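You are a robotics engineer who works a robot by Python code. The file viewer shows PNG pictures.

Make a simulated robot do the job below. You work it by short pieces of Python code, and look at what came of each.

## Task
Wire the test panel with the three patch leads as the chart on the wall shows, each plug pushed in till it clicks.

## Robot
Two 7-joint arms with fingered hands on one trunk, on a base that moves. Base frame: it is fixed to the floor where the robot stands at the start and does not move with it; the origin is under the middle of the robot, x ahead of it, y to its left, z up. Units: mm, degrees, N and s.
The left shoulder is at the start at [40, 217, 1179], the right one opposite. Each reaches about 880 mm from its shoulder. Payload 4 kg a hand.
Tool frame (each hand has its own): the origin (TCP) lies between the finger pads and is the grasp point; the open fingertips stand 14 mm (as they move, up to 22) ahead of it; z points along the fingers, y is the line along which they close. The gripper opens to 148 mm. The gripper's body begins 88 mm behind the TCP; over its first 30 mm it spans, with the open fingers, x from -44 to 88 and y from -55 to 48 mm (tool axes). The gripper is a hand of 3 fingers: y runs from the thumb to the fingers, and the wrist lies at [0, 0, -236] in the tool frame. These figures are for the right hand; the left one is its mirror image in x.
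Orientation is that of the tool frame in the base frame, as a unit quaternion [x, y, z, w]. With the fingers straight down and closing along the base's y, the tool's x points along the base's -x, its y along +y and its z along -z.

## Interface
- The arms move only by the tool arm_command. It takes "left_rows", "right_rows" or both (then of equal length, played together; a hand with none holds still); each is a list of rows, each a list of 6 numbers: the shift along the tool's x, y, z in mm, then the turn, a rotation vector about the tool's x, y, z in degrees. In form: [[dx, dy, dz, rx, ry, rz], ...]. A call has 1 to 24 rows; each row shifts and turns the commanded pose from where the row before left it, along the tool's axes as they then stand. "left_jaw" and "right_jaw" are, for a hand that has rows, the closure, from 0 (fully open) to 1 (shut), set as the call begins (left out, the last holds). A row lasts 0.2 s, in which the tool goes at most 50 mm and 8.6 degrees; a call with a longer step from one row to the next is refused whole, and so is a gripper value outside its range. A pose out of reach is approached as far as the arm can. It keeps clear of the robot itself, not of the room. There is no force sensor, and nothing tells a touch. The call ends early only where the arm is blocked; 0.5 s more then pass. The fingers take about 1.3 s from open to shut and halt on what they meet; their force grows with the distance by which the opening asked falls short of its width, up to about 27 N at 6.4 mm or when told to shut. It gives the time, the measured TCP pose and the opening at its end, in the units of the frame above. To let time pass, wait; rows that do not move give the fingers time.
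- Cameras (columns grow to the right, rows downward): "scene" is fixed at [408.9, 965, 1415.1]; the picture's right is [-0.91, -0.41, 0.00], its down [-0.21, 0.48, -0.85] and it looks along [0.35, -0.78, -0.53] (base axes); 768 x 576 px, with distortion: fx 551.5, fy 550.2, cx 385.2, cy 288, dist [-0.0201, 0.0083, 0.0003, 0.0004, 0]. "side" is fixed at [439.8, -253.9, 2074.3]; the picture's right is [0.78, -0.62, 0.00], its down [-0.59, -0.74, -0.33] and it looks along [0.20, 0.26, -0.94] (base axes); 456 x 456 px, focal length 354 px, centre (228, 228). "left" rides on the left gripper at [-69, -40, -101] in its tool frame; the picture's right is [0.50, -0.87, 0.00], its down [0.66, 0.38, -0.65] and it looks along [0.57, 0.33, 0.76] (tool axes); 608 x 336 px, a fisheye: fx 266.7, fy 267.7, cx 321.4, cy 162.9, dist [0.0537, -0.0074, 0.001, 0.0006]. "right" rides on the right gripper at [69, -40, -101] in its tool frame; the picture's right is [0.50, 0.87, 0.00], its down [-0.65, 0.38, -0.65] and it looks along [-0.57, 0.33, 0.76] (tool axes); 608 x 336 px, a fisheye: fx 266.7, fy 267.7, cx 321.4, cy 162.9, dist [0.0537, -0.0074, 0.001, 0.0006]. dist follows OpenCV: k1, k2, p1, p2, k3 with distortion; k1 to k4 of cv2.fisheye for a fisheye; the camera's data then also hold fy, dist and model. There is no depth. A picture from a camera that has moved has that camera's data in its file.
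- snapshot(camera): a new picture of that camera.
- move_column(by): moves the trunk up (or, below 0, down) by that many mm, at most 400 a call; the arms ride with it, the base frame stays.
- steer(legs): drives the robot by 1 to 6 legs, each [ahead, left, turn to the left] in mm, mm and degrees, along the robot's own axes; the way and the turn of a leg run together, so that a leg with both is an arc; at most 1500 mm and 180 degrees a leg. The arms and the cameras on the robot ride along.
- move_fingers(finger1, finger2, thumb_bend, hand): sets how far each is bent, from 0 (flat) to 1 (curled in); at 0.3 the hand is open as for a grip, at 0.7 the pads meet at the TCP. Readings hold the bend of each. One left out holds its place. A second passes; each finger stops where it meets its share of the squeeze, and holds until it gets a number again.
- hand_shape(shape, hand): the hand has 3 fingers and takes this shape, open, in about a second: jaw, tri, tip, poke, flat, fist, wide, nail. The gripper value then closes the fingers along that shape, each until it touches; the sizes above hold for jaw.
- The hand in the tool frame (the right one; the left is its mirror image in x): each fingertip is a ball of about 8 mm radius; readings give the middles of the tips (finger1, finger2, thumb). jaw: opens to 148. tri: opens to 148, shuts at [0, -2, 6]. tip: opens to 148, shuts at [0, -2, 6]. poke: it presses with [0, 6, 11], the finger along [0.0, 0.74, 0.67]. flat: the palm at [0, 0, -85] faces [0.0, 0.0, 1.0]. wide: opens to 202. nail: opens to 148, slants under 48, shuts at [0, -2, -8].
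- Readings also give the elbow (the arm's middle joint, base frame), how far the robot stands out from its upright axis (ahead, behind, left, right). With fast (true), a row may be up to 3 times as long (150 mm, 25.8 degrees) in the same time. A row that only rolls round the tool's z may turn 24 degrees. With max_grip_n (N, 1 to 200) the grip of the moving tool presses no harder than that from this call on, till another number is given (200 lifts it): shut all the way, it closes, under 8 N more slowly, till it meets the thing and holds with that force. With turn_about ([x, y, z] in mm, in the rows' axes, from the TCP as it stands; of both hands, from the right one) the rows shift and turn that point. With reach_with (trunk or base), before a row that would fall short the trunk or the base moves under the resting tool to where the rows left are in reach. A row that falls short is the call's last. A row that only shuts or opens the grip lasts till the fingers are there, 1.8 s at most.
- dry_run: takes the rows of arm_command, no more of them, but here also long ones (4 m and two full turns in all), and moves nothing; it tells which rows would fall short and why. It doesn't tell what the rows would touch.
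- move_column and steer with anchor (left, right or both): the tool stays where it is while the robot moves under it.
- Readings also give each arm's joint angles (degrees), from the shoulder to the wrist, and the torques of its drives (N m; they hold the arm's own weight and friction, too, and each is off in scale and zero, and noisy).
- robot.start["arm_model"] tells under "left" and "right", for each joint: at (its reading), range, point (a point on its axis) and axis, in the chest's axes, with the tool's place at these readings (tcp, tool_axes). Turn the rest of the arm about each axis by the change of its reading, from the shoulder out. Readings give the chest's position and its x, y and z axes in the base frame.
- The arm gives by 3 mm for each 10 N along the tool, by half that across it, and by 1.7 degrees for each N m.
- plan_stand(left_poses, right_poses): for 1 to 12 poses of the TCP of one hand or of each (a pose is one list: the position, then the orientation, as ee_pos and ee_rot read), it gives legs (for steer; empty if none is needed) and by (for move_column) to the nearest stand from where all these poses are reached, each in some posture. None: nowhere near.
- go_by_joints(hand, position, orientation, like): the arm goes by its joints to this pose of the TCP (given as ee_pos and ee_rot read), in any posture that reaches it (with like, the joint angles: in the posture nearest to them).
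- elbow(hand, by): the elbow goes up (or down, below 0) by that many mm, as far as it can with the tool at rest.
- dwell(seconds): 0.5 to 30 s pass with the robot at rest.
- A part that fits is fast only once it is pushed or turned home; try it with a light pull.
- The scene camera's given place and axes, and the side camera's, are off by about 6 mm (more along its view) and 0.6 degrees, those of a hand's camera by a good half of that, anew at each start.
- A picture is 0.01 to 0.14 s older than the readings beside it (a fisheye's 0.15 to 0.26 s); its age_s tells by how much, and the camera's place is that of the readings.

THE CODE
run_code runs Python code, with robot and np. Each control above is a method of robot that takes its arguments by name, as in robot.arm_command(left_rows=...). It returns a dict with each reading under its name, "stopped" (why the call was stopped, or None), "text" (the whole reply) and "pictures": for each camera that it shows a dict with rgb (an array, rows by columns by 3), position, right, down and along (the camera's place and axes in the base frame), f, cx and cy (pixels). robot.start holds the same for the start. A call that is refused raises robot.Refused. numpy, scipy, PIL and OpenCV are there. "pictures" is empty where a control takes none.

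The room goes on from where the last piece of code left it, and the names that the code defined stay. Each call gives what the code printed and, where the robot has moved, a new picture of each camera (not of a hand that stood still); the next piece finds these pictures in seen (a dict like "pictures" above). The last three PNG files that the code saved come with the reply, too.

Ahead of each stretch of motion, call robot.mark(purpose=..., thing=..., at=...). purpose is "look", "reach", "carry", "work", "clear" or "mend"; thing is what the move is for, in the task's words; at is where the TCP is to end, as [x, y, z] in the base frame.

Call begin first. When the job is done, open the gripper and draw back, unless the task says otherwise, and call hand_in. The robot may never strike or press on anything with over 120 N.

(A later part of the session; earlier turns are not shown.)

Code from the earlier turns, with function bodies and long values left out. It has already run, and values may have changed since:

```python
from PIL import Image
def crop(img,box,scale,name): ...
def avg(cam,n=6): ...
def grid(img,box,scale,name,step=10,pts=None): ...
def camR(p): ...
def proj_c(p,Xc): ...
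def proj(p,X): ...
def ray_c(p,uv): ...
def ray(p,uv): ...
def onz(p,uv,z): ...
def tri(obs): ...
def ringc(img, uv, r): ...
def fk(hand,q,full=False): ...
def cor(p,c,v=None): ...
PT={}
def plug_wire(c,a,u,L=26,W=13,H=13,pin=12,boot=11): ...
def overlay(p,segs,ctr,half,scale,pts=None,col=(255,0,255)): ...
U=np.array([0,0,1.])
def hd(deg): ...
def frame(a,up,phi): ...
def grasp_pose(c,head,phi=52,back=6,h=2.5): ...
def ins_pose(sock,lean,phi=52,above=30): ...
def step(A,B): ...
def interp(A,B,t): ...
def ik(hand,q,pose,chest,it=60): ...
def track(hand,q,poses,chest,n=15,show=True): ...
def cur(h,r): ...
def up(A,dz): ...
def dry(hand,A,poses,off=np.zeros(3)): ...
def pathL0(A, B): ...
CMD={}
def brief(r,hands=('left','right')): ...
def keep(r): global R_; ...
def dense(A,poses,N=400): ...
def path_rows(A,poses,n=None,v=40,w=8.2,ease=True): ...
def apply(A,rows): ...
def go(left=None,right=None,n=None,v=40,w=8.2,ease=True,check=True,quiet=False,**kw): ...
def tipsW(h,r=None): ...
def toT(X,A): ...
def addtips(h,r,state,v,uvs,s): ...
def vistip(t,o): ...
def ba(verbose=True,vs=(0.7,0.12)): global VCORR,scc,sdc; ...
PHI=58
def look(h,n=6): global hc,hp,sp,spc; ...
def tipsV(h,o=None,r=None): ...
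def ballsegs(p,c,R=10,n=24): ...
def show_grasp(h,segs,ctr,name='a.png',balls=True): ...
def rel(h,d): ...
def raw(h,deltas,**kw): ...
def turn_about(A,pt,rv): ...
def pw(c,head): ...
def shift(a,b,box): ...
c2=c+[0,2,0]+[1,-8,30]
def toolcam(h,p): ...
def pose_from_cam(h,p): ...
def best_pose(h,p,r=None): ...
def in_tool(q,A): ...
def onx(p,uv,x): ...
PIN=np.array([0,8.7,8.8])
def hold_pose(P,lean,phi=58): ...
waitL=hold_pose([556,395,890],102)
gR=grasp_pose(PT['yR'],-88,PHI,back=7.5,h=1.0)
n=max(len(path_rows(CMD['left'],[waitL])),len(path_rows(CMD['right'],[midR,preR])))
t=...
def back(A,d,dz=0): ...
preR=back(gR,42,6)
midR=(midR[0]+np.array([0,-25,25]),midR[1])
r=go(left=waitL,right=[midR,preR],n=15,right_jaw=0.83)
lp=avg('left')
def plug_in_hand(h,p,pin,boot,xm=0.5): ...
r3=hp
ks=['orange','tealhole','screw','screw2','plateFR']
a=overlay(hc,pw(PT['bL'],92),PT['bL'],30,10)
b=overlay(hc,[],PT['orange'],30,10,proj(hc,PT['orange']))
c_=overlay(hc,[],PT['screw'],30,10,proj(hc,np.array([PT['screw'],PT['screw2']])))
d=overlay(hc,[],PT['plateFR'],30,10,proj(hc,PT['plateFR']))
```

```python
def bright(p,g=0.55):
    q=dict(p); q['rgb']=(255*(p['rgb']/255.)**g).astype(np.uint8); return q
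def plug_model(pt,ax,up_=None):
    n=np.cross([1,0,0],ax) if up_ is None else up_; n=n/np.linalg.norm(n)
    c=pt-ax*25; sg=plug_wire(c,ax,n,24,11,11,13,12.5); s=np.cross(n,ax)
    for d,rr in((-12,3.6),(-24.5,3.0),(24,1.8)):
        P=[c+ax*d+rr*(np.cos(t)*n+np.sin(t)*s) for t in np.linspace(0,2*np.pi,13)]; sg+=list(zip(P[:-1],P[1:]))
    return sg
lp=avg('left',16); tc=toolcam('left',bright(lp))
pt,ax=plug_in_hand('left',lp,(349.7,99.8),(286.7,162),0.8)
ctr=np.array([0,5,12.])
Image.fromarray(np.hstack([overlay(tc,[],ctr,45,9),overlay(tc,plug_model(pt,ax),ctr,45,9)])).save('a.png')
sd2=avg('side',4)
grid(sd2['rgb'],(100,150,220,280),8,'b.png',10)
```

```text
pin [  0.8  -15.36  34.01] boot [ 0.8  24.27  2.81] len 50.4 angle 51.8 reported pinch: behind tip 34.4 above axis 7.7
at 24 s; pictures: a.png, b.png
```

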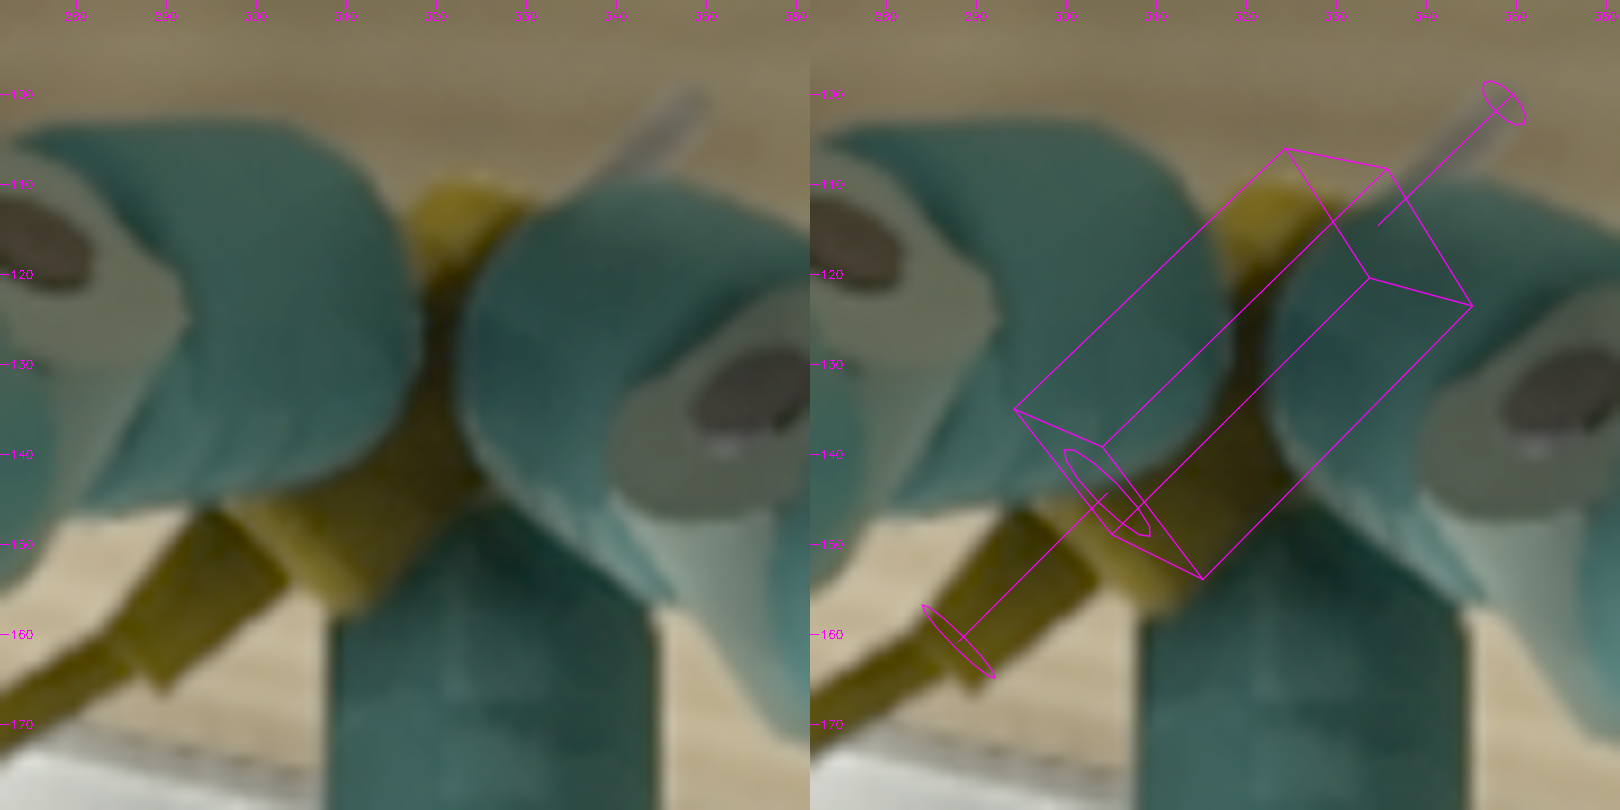

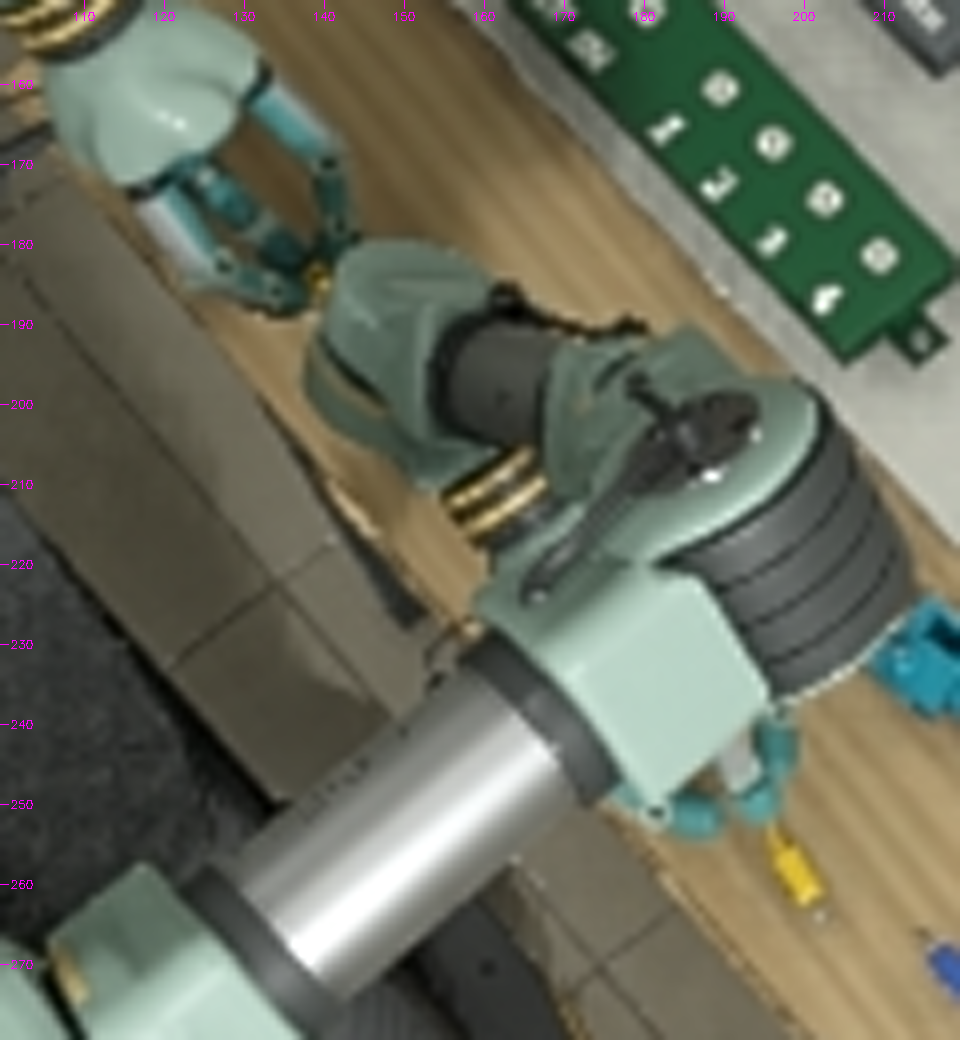

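```python
lpc=cor(lp,'left')
AL=best_pose('left',lp)
ptw=AL[0]+AL[1]@pt; bw=AL[0]+AL[1]@(pt-ax*50.4); print('pin',ptw,'boot',bw,'axis',AL[1]@ax)
def onplane(p,uv,P0,n):
    d=ray(p,uv); return p['position']+d*((P0-p['position'])@n)/(d@n)
for xx in (-12,-6,0):
    nrm=hd(xx)
    print(xx,[onplane(lpc,uv,bw,nrm).round().tolist() for uv in [(286.7,162),(275,168),(262,177),(252,182),(243,181),(248,115),(238,104),(224,94),(205,89),(190,87.5),(178,90),(168,93),(158,92)]])
print('on table',[onz(lpc,uv,823).round().tolist() for uv in [(248,115),(238,104),(224,94),(205,89),(190,87.5),(178,90),(168,93),(158,92)]])
print('right cam',[onz(hc,uv,823).round().tolist() for uv in [(365,147),(375,166),(390,186),(410,205),(430,230)]])
# plug size from the bright view of the right plug
p_=onz(hc,(328.9,77.2),826.3); print(p_)
ims=[]
for hh,L,W,pin in[(-96,24,11,15),(-96,26,12,14)]:
    cc=p_-hd(hh)*(pin+L/2); ims.append(overlay(hc,plug_wire(cc,hd(hh),U,L,W,W,pin,10),cc,32,12))
Image.fromarray(np.hstack(ims)).save('a.png')
```

```text
pin [554.77 403.75 857.03] boot [558.3  386.82 904.37] axis [-0.07  0.34 -0.94]
-12 [[559.0, 388.0, 906.0], [558.0, 384.0, 911.0], [557.0, 381.0, 918.0], [556.0, 378.0, 923.0], [555.0, 373.0, 925.0], [549.0, 345.0, 883.0], [546.0, 330.0, 876.0], [542.0, 311.0, 870.0], [537.0, 288.0, 869.0], [533.0, 269.0, 871.0], [531.0, 258.0, 876.0], [529.0, 249.0, 881.0], [526.0, 233.0, 883.0]]
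-6 [[558.0, 388.0, 906.0], [558.0, 384.0, 911.0], [558.0, 380.0, 918.0], [557.0, 377.0, 923.0], [557.0, 371.0, 924.0], [553.0, 338.0, 879.0], [551.0, 320.0, 871.0], [549.0, 296.0, 862.0], [545.0, 265.0, 858.0], [543.0, 239.0, 857.0], [541.0, 222.0, 862.0], [540.0, 208.0, 867.0], [537.0, 184.0, 867.0]]
0 [[558.0, 389.0, 906.0], [558.0, 384.0, 911.0], [558.0, 380.0, 918.0], [558.0, 375.0, 922.0], [558.0, 369.0, 923.0], [558.0, 330.0, 874.0], [558.0, 307.0, 863.0], [558.0, 274.0, 850.0], [558.0, 229.0, 840.0], [558.0, 188.0, 835.0], [558.0, 160.0, 838.0], [558.0, 136.0, 842.0], [558.0, 92.0, 837.0]]
on table [[610.0, 243.0, 823.0], [594.0, 239.0, 823.0], [580.0, 225.0, 823.0], [571.0, 193.0, 823.0], [567.0, 161.0, 823.0], [569.0, 122.0, 823.0], [572.0, 82.0, 823.0], [569.0, 47.0, 823.0]]
right cam [[571.0, 76.0, 823.0], [572.0, 90.0, 823.0], [571.0, 106.0, 823.0], [567.0, 122.0, 823.0], [565.0, 140.0, 823.0]]
[560.25  18.76 826.3 ]
at 24 s; pictures: a.png
```

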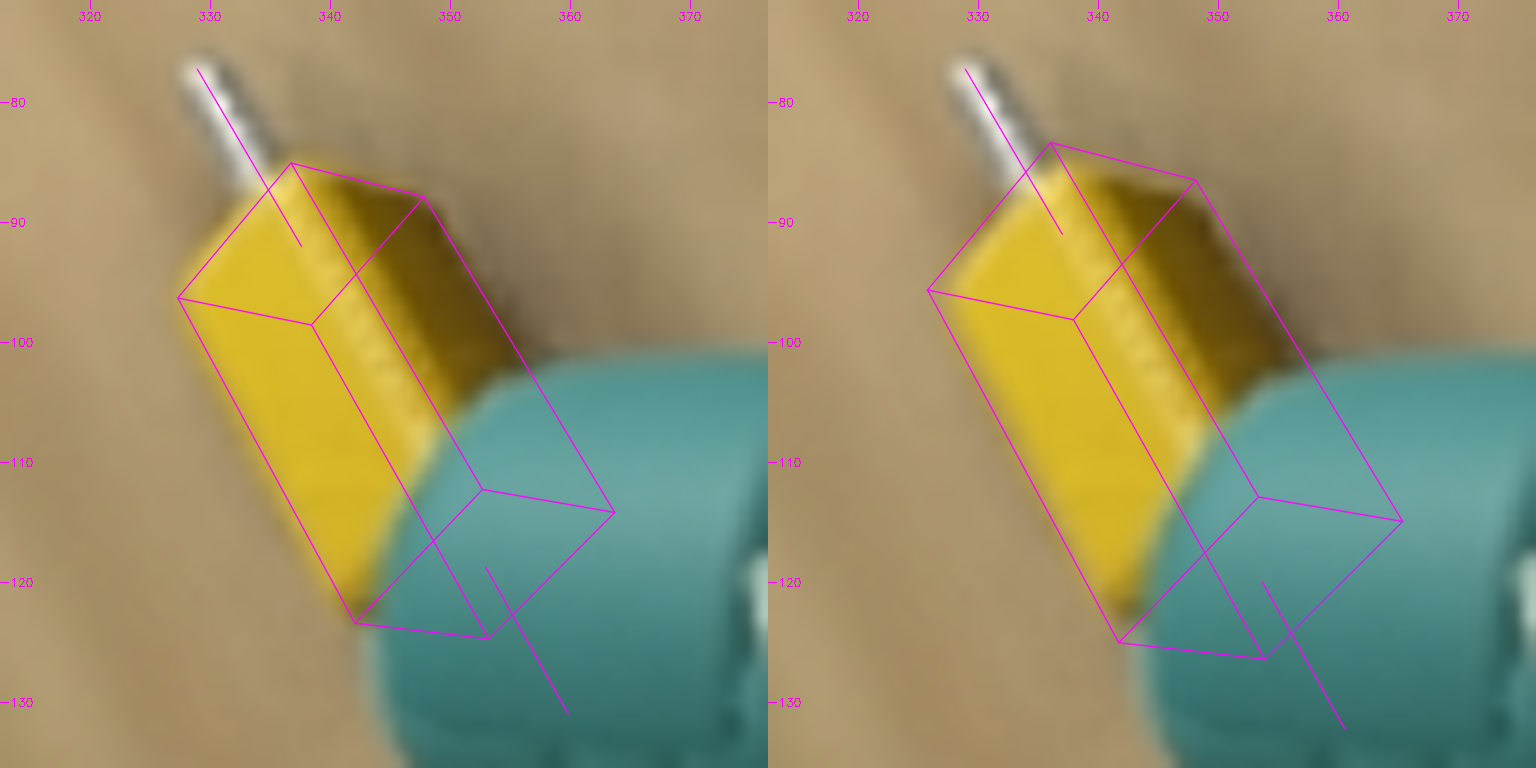

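```python
def pw(c,head): return plug_wire(c,hd(head),U,24,11,11,15,10)
def off(h,p): return best_pose(h,p)[0]-CMD[h][0]
def grasp_from_pin(pin,head,phi=58,fwd=32.0,zt=838.8):
    # TCP pose with the pin tip 'fwd' ahead of it and the tips standing on the bench
    Q=frame(hd(head),U,phi); p=np.array(pin,float)-hd(head)*fwd; p[2]=zt; return p,Q
AR=best_pose('right',r3); oR=off('right',r3); print('right offset',oR)
hb=dict(toolcam('right',r3)); hb['position']=AR[0]+AR[1]@hb['position']
for k in('right','down','along'): hb[k]=AR[1]@hb[k]
pinR=onz(hb,(328.9,77.2),826.3); print(pinR)
G=grasp_from_pin(pinR,-95); G=(G[0]-oR,G[1])
robot.mark(purpose='reach',thing='right plug of the yellow lead',at=G[0].round().tolist())
r=go(left=rel('left',[0,-22,-10]),right=[back(G,8,6),G],v=12)
look('right'); lp=avg('left',8)
cR=pinR-hd(-96)*27
a=overlay(hc,pw(cR,-96),cR,55,7); b=grid(bright(lp)['rgb'],(265,80,375,190),7,None)
Image.fromarray(np.hstack([a,b])).save('a.png')
```

```text
right offset [0.57 0.48 2.08]
[561.33  18.62 826.3 ]
rows 5
t 26.7 stopped None base [177.4, 261.9, -0.1] chest [183.4, 261.6, 1177.5]
left [552.0, 385.2, 885.0] off cmd (base) [-1.5  0.4  2.1] rot [ 0.3 -0.1  0.2] w 4.2 bend [0.66, 0.66, 0.7] tips [[-12.6, 7.3, 7.3], [12.1, 6.3, 6.8], [-0.8, -8.6, 5.9]]
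   q [55.8, 55.7, -67.7, 134.2, -128.2, 78.2, 153.4] elbow [415.6, 762.9, 1058.5] tau [12.04, 3.77, 5.47, 1.74, -0.15, -0.38, -0.03]
right [564.7, 51.3, 841.1] off cmd (base) [1.1 1.3 4.4] rot [-0.4  0.1  0.1] w 25.2 bend [0.64, 0.64, 0.63] tips [[17.8, 8.7, 5.7], [-17.0, 8.9, 6.4], [0.4, -20.9, 5.8]]
   q [87.6, 4.9, -129.7, 99.8, -141.5, 138.9, 138.7] elbow [580.9, 32.4, 1145.4] tau [16.48, 0.66, 4.71, 0.91, 0.22, 0.17, -0.12]
at 27 s; pictures: scene, right, left, side, a.png
```

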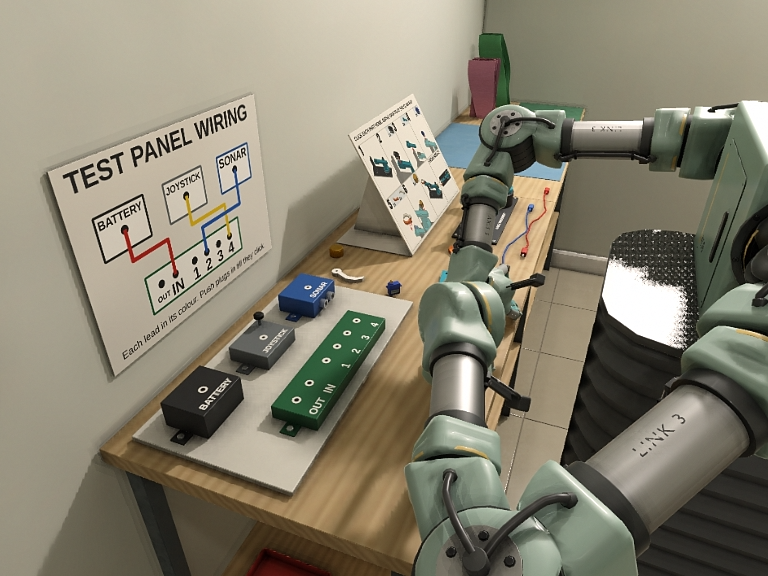

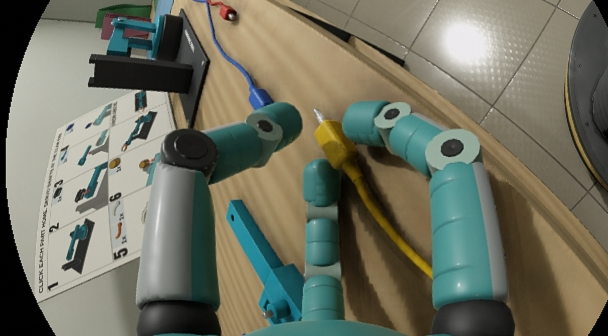

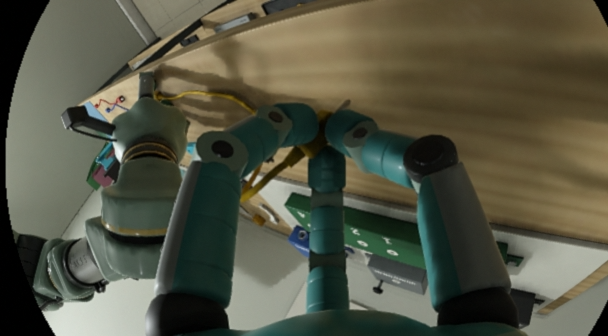

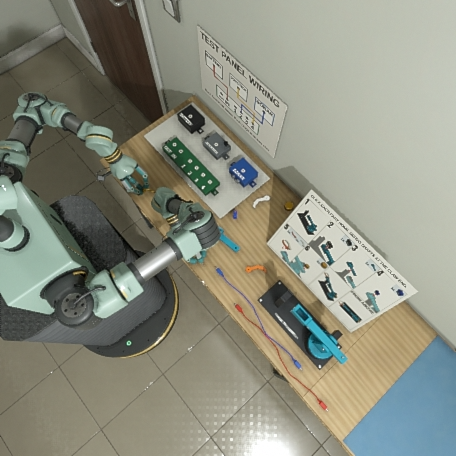

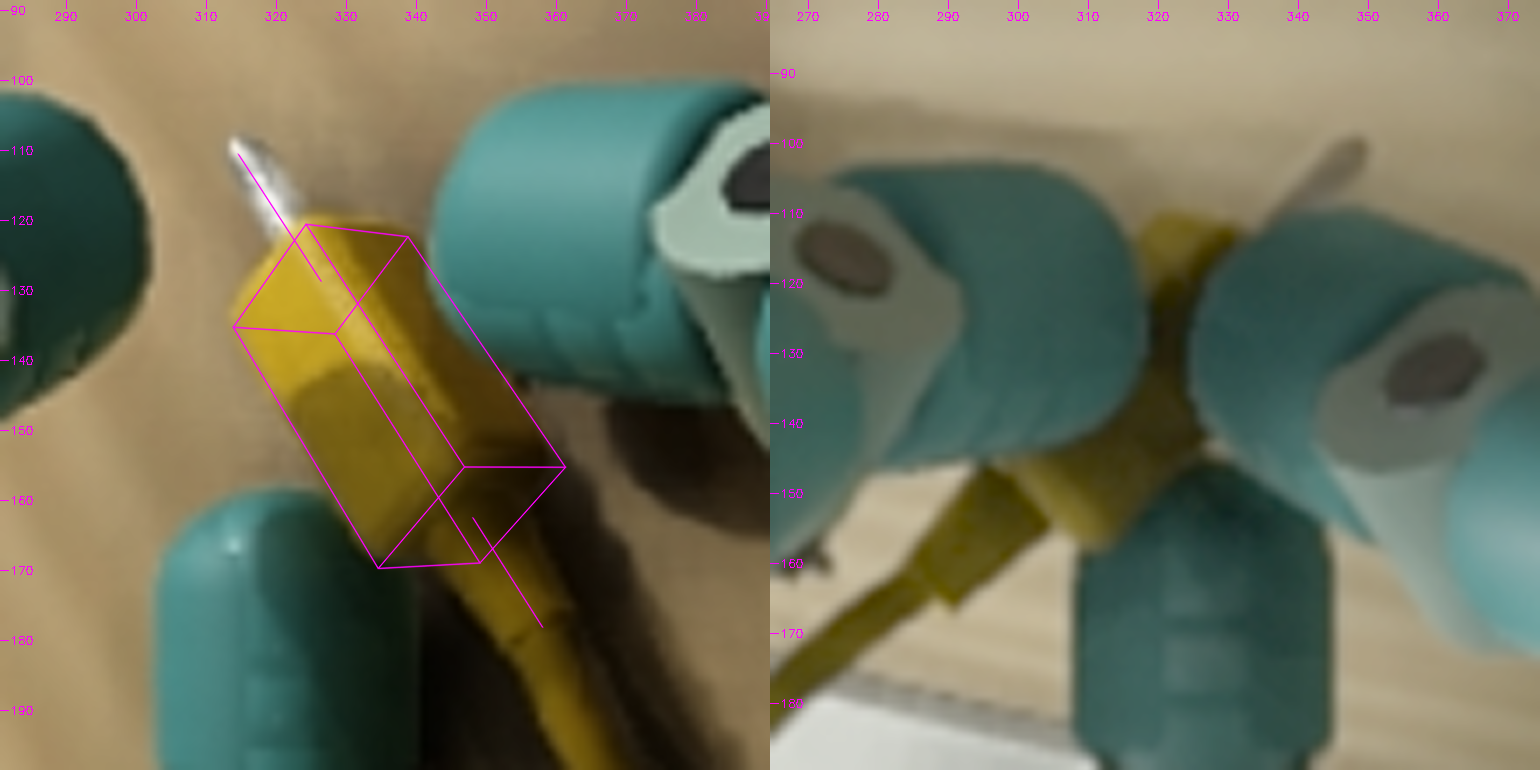

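```python
r=keep(robot.move_fingers(finger1=0.70,finger2=0.70,hand='right')); brief(r)
look('right'); lp=avg('left',8)
a=overlay(hc,[],cR,55,7); b=grid(bright(lp)['rgb'],(265,80,375,190),7,None)
Image.fromarray(np.hstack([a,b])).save('a.png')
```

```text
t 27.8 stopped None base [177.4, 261.9, -0.1] chest [183.7, 261.3, 1177.4]
left [552.1, 385.0, 884.7] off cmd (base) [-1.4  0.2  1.8] rot [ 0.3 -0.1  0.2] w 4.2 bend [0.66, 0.66, 0.7] tips [[-12.6, 7.3, 7.3], [12.1, 6.3, 6.8], [-0.8, -8.6, 5.9]]
   q [55.7, 55.8, -67.7, 134.2, -128.2, 78.2, 153.4] elbow [415.9, 763.6, 1056.0] tau [12.09, 4.45, 5.83, 1.84, 0.0, -0.28, -0.02]
right [563.1, 49.7, 838.6] off cmd (base) [-0.5 -0.3  1.9] rot [-0.4  0.1  0.1] w 14.9 bend [0.66, 0.66, 0.63] tips [[12.5, 6.7, 8.0], [-12.9, 6.1, 8.5], [0.4, -20.9, 5.8]]
   q [87.6, 4.9, -129.7, 99.8, -141.6, 138.8, 138.7] elbow [583.3, 37.8, 1142.8] tau [17.94, -0.2, 5.14, 0.54, 0.26, 0.51, -0.14]
at 28 s; pictures: scene, right, side, a.png
```

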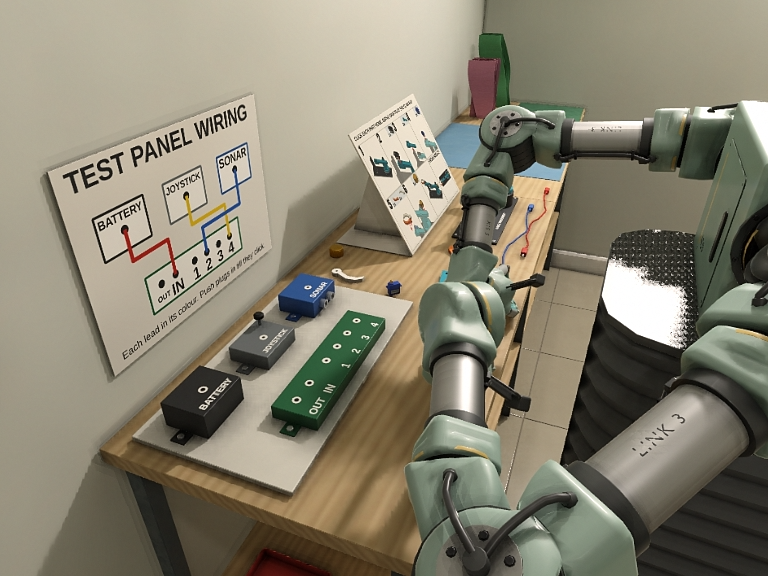

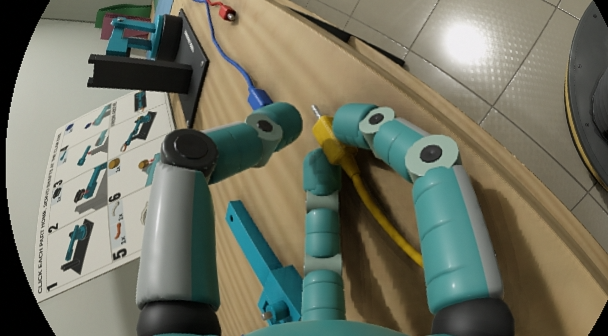

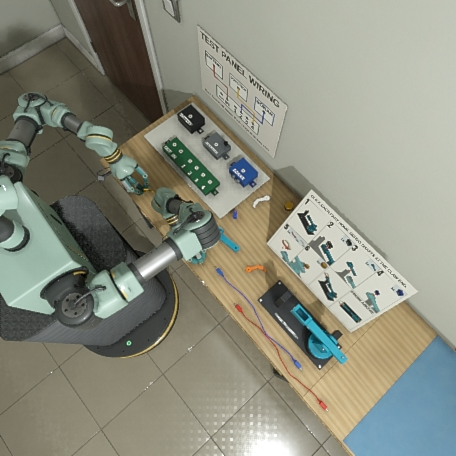

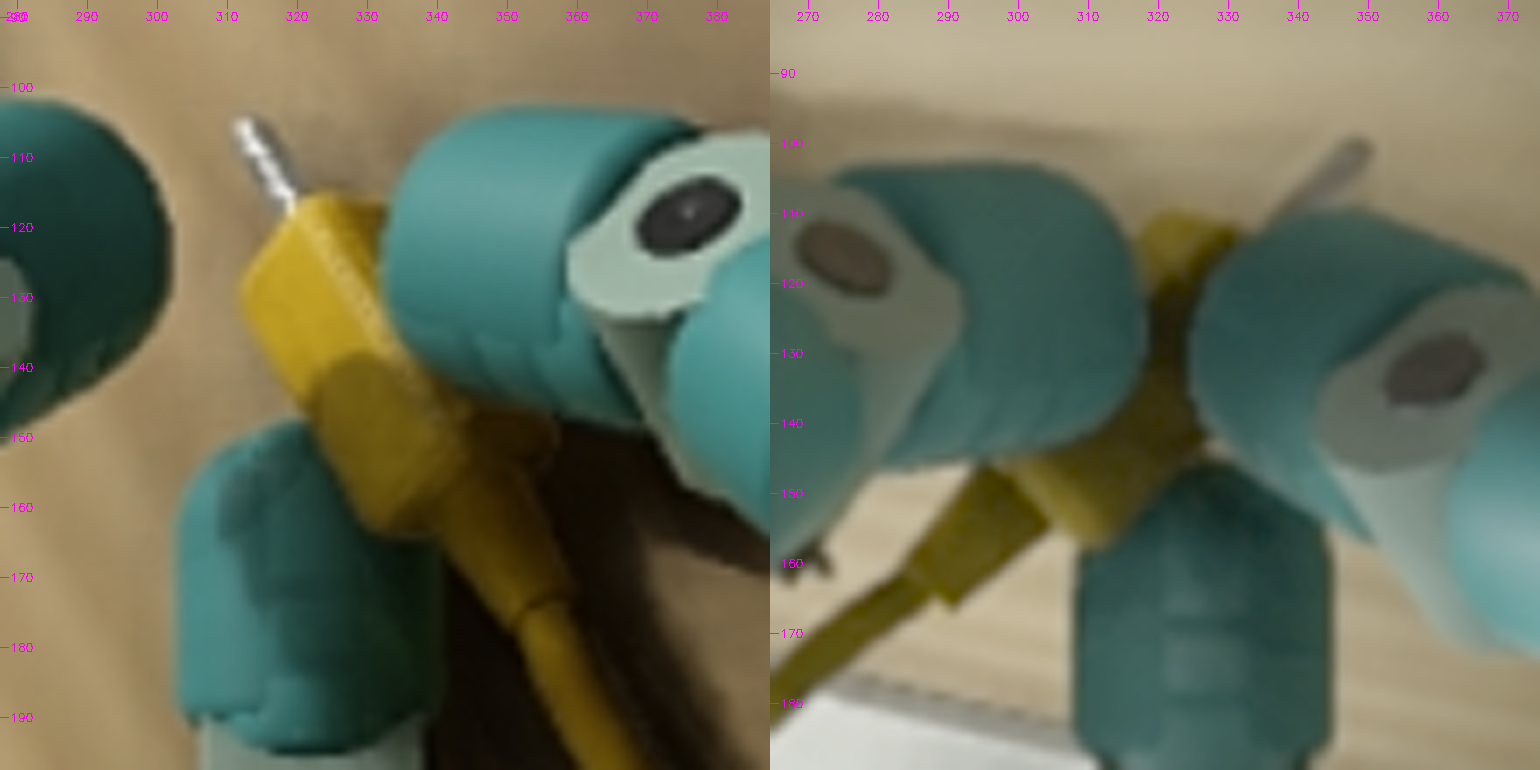

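```python
robot.mark(purpose='mend',thing='left plug of the yellow lead',at=CMD['left'][0].round().tolist())
lp0=lp
r=keep(robot.move_fingers(finger1=0.70,finger2=0.70,hand='left')); brief(r)
lp=avg('left',8)
a=grid(bright(lp0)['rgb'],(265,80,375,190),7,None); b=grid(bright(lp)['rgb'],(265,80,375,190),7,None)
Image.fromarray(np.hstack([a,b])).save('a.png')
```

```text
t 29.2 stopped None base [177.4, 261.9, -0.1] chest [183.7, 261.2, 1177.5]
left [552.1, 385.1, 884.6] off cmd (base) [-1.4  0.3  1.7] rot [ 0.3 -0.1  0.2] w 5.3 bend [0.66, 0.67, 0.69] tips [[-11.4, 8.7, 6.5], [11.6, 7.5, 6.6], [-0.8, -8.6, 5.9]]
   q [55.7, 55.8, -67.7, 134.2, -128.2, 78.2, 153.4] elbow [415.9, 763.6, 1056.0] tau [12.53, 4.36, 5.93, 2.06, 0.01, -0.3, -0.01]
right [563.2, 49.8, 838.6] off cmd (base) [-0.4 -0.2  1.9] rot [-0.4  0.1  0.1] w 14.9 bend [0.66, 0.66, 0.63] tips [[12.5, 6.7, 8.0], [-12.9, 6.1, 8.5], [0.4, -20.9, 5.8]]
   q [87.6, 4.9, -129.7, 99.8, -141.6, 138.8, 138.7] elbow [583.3, 37.8, 1142.8] tau [18.37, -0.13, 5.01, 0.71, 0.25, 0.47, -0.12]
at 29 s; pictures: scene, side, a.png
```

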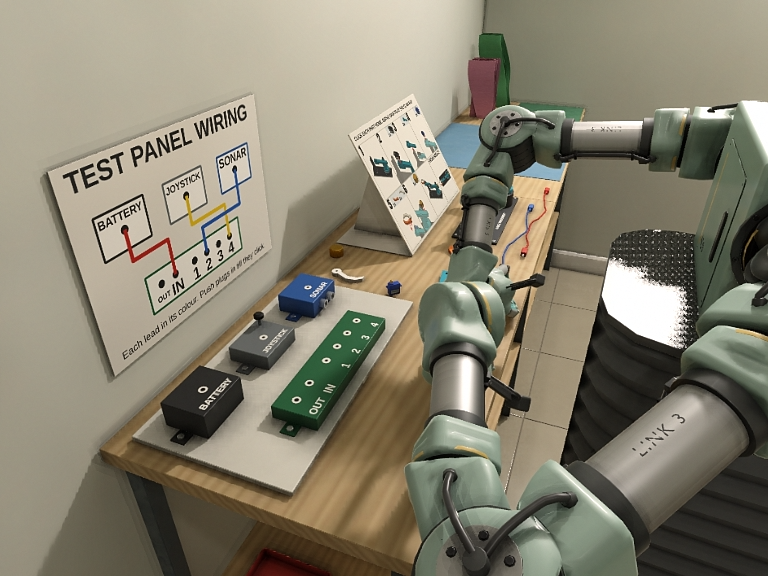

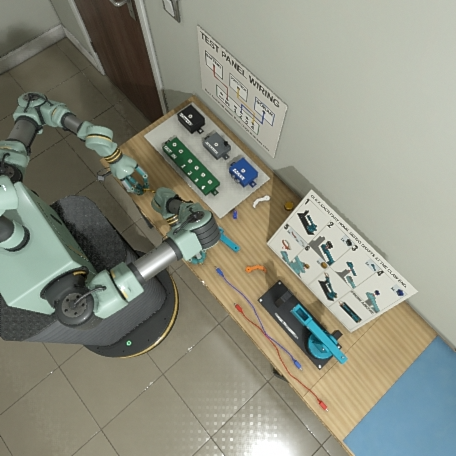

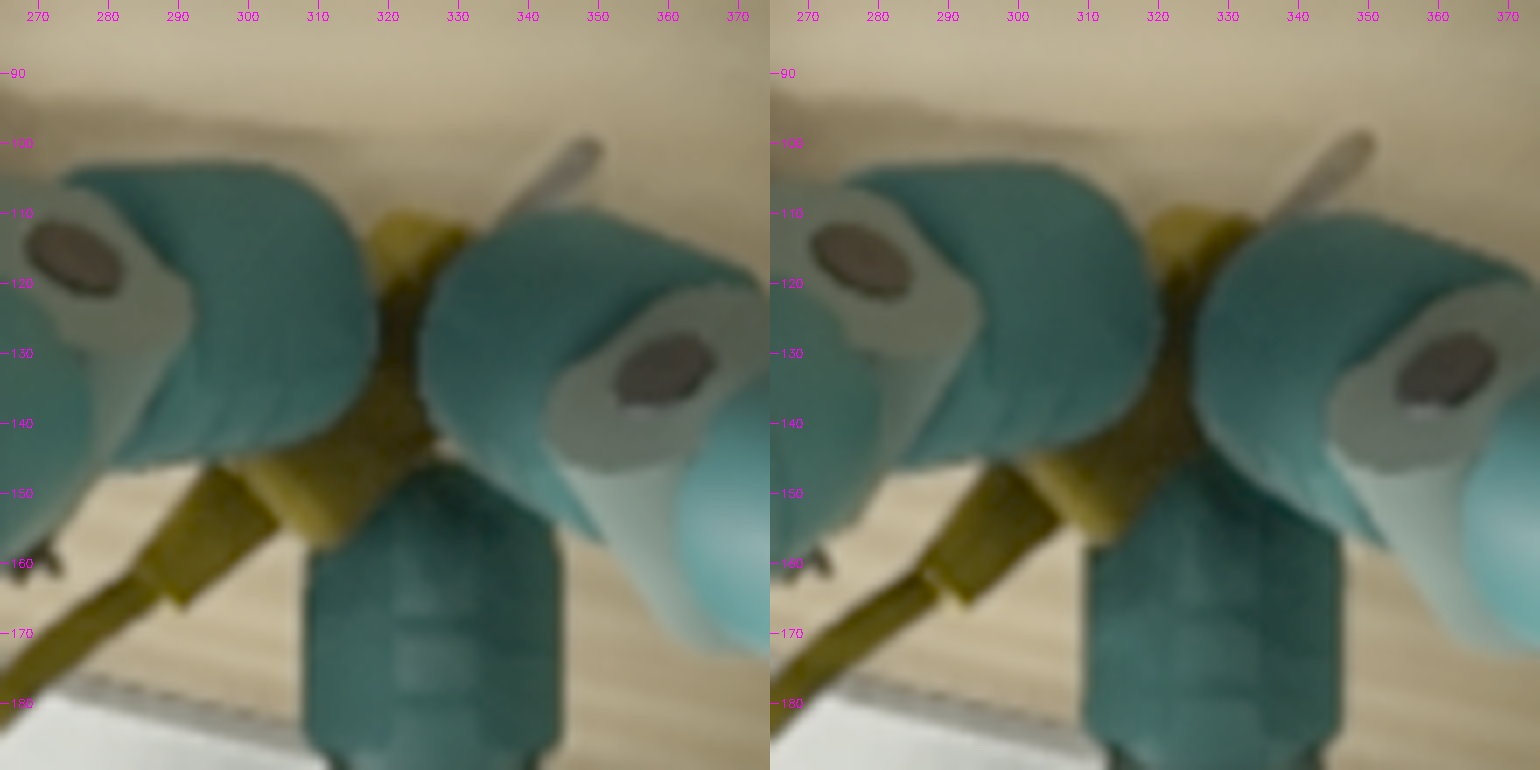

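```python
plug_in_hand('left',lp,(350,99.2),(289,163),0.8)
plug_in_hand('right',hp,(312.2,105.3),(355.5,174.3),-0.2)
PL=hold_pose([585,372,955],110,50)
PR=hold_pose([600,175,955],-105,58)
R1=rel('right',[2,14,35])
robot.mark(purpose='carry',thing='yellow patch lead',at=PR[0].round().tolist())
r=go(left=PL,right=[R1,PR],n=16)
def both(name='a.png',n=8,g=(0.55,0.8)):
    global lp,rp
    lp=avg('left',n); rp=avg('right',n)
    a=grid(bright(lp,g[0])['rgb'],(270,75,380,190),7,None); b=grid(bright(rp,g[1])['rgb'],(270,75,380,190),7,None)
    Image.fromarray(np.hstack([a,b])).save(name)
both()
```

```text
pin [  0.8  -15.6   34.53] boot [ 0.8  22.6   1.05] len 50.8 angle 48.8 reported pinch: behind tip 35.3 above axis 6.1
pin [-0.2  -7.36 37.78] boot [-0.2  17.96 -7.85] len 52.2 angle 29.0 reported pinch: behind tip 34.1 above axis 2.6
rows 16
t 33.7 stopped None base [177.4, 261.9, -0.1] chest [183.6, 260.4, 1176.1]
left [581.1, 383.3, 955.8] off cmd (base) [ 0.3 -0.3 -0.3] rot [ 0.2  0.1 -0. ] w 5.0 bend [0.66, 0.67, 0.69] tips [[-10.9, 7.9, 7.0], [10.1, 6.2, 7.4], [-0.8, -8.6, 5.9]]
   q [57.5, 58.0, -57.8, 135.3, -121.9, 76.1, 160.3] elbow [410.6, 770.4, 1074.2] tau [12.08, 4.85, 6.19, 1.36, 0.03, -0.48, -0.04]
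right [596.9, 162.6, 959.2] off cmd (base) [ 0.  -0.8  1.4] rot [ 0.1 -0.1  0. ] w 14.5 bend [0.66, 0.66, 0.63] tips [[12.5, 6.7, 8.0], [-12.0, 5.7, 7.6], [0.4, -20.9, 5.8]]
   q [64.6, 47.1, -60.3, 128.7, -124.9, 91.3, 153.4] elbow [463.8, -207.4, 1073.7] tau [15.17, 3.03, 6.81, 1.25, 0.13, -0.32, -0.08]
at 34 s; pictures: scene, right, left, side, a.png
```

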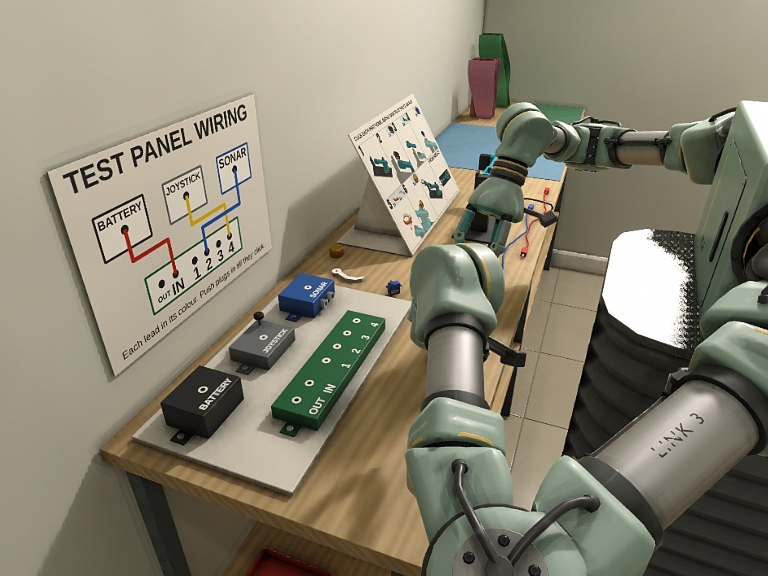

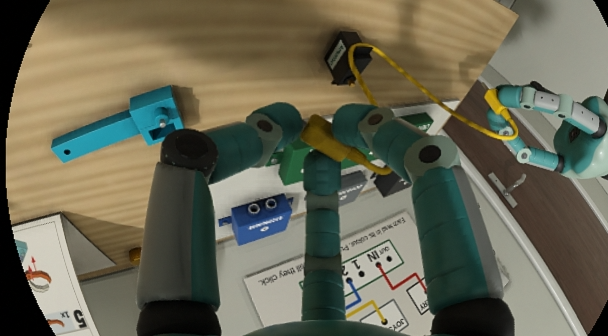

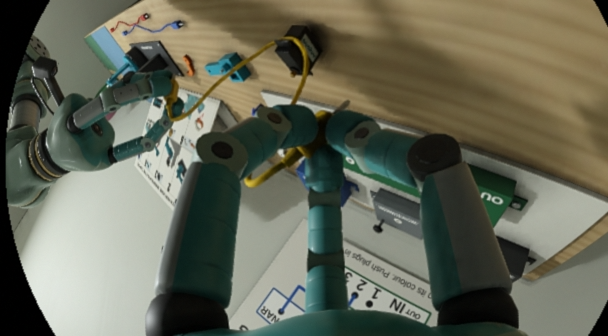

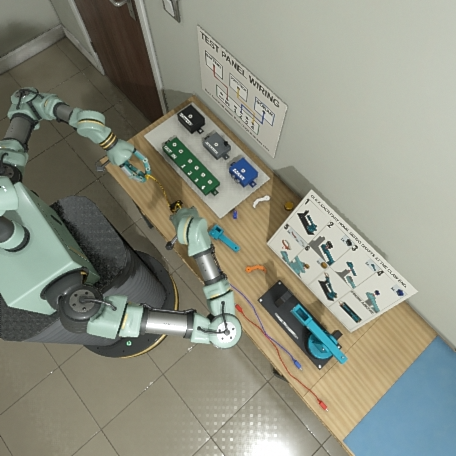

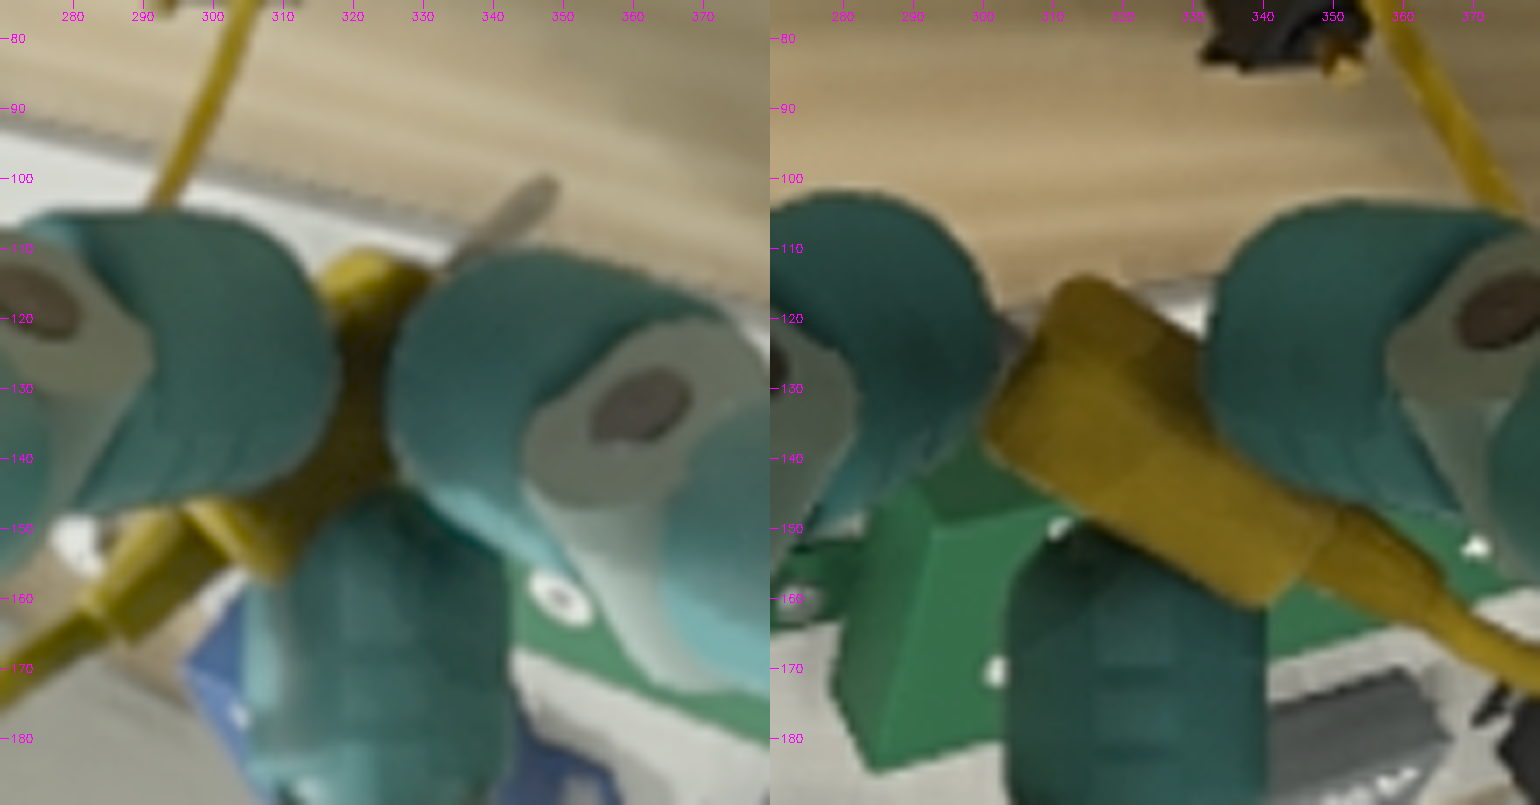

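```python
def wcam(h,p,r=None):
    A=best_pose(h,p,r); q=dict(toolcam(h,p)); q['position']=A[0]+A[1]@q['position']
    for k in('right','down','along'): q[k]=A[1]@q[k]
    return q
lw,rw=wcam('left',lp),wcam('right',rp)
a=grid(bright(rp,0.7)['rgb'],(465,55,565,175),8,None); b=grid(bright(lp,0.7)['rgb'],(125,45,225,165),8,None)
Image.fromarray(np.hstack([a,b])).save('a.png')
print('cable bottom',*tri([(lw,np.array((288,38.5))),(rw,np.array((358,44)))]))
plug_in_hand('left',lp,(348.7,100.5),(284,162.5),0.3)
grid(rp['rgb'],(290,10,560,200),5,'b.png',20)
```

```text
cable bottom [596.73 261.09 849.95] [array([-0.01, -0.45]), array([0.01, 0.48])]
pin [  0.3  -14.85  32.79] boot [ 0.3  25.64  2.7 ] len 50.4 angle 53.4 reported pinch: behind tip 33.0 above axis 8.0
at 34 s; pictures: a.png, b.png
```

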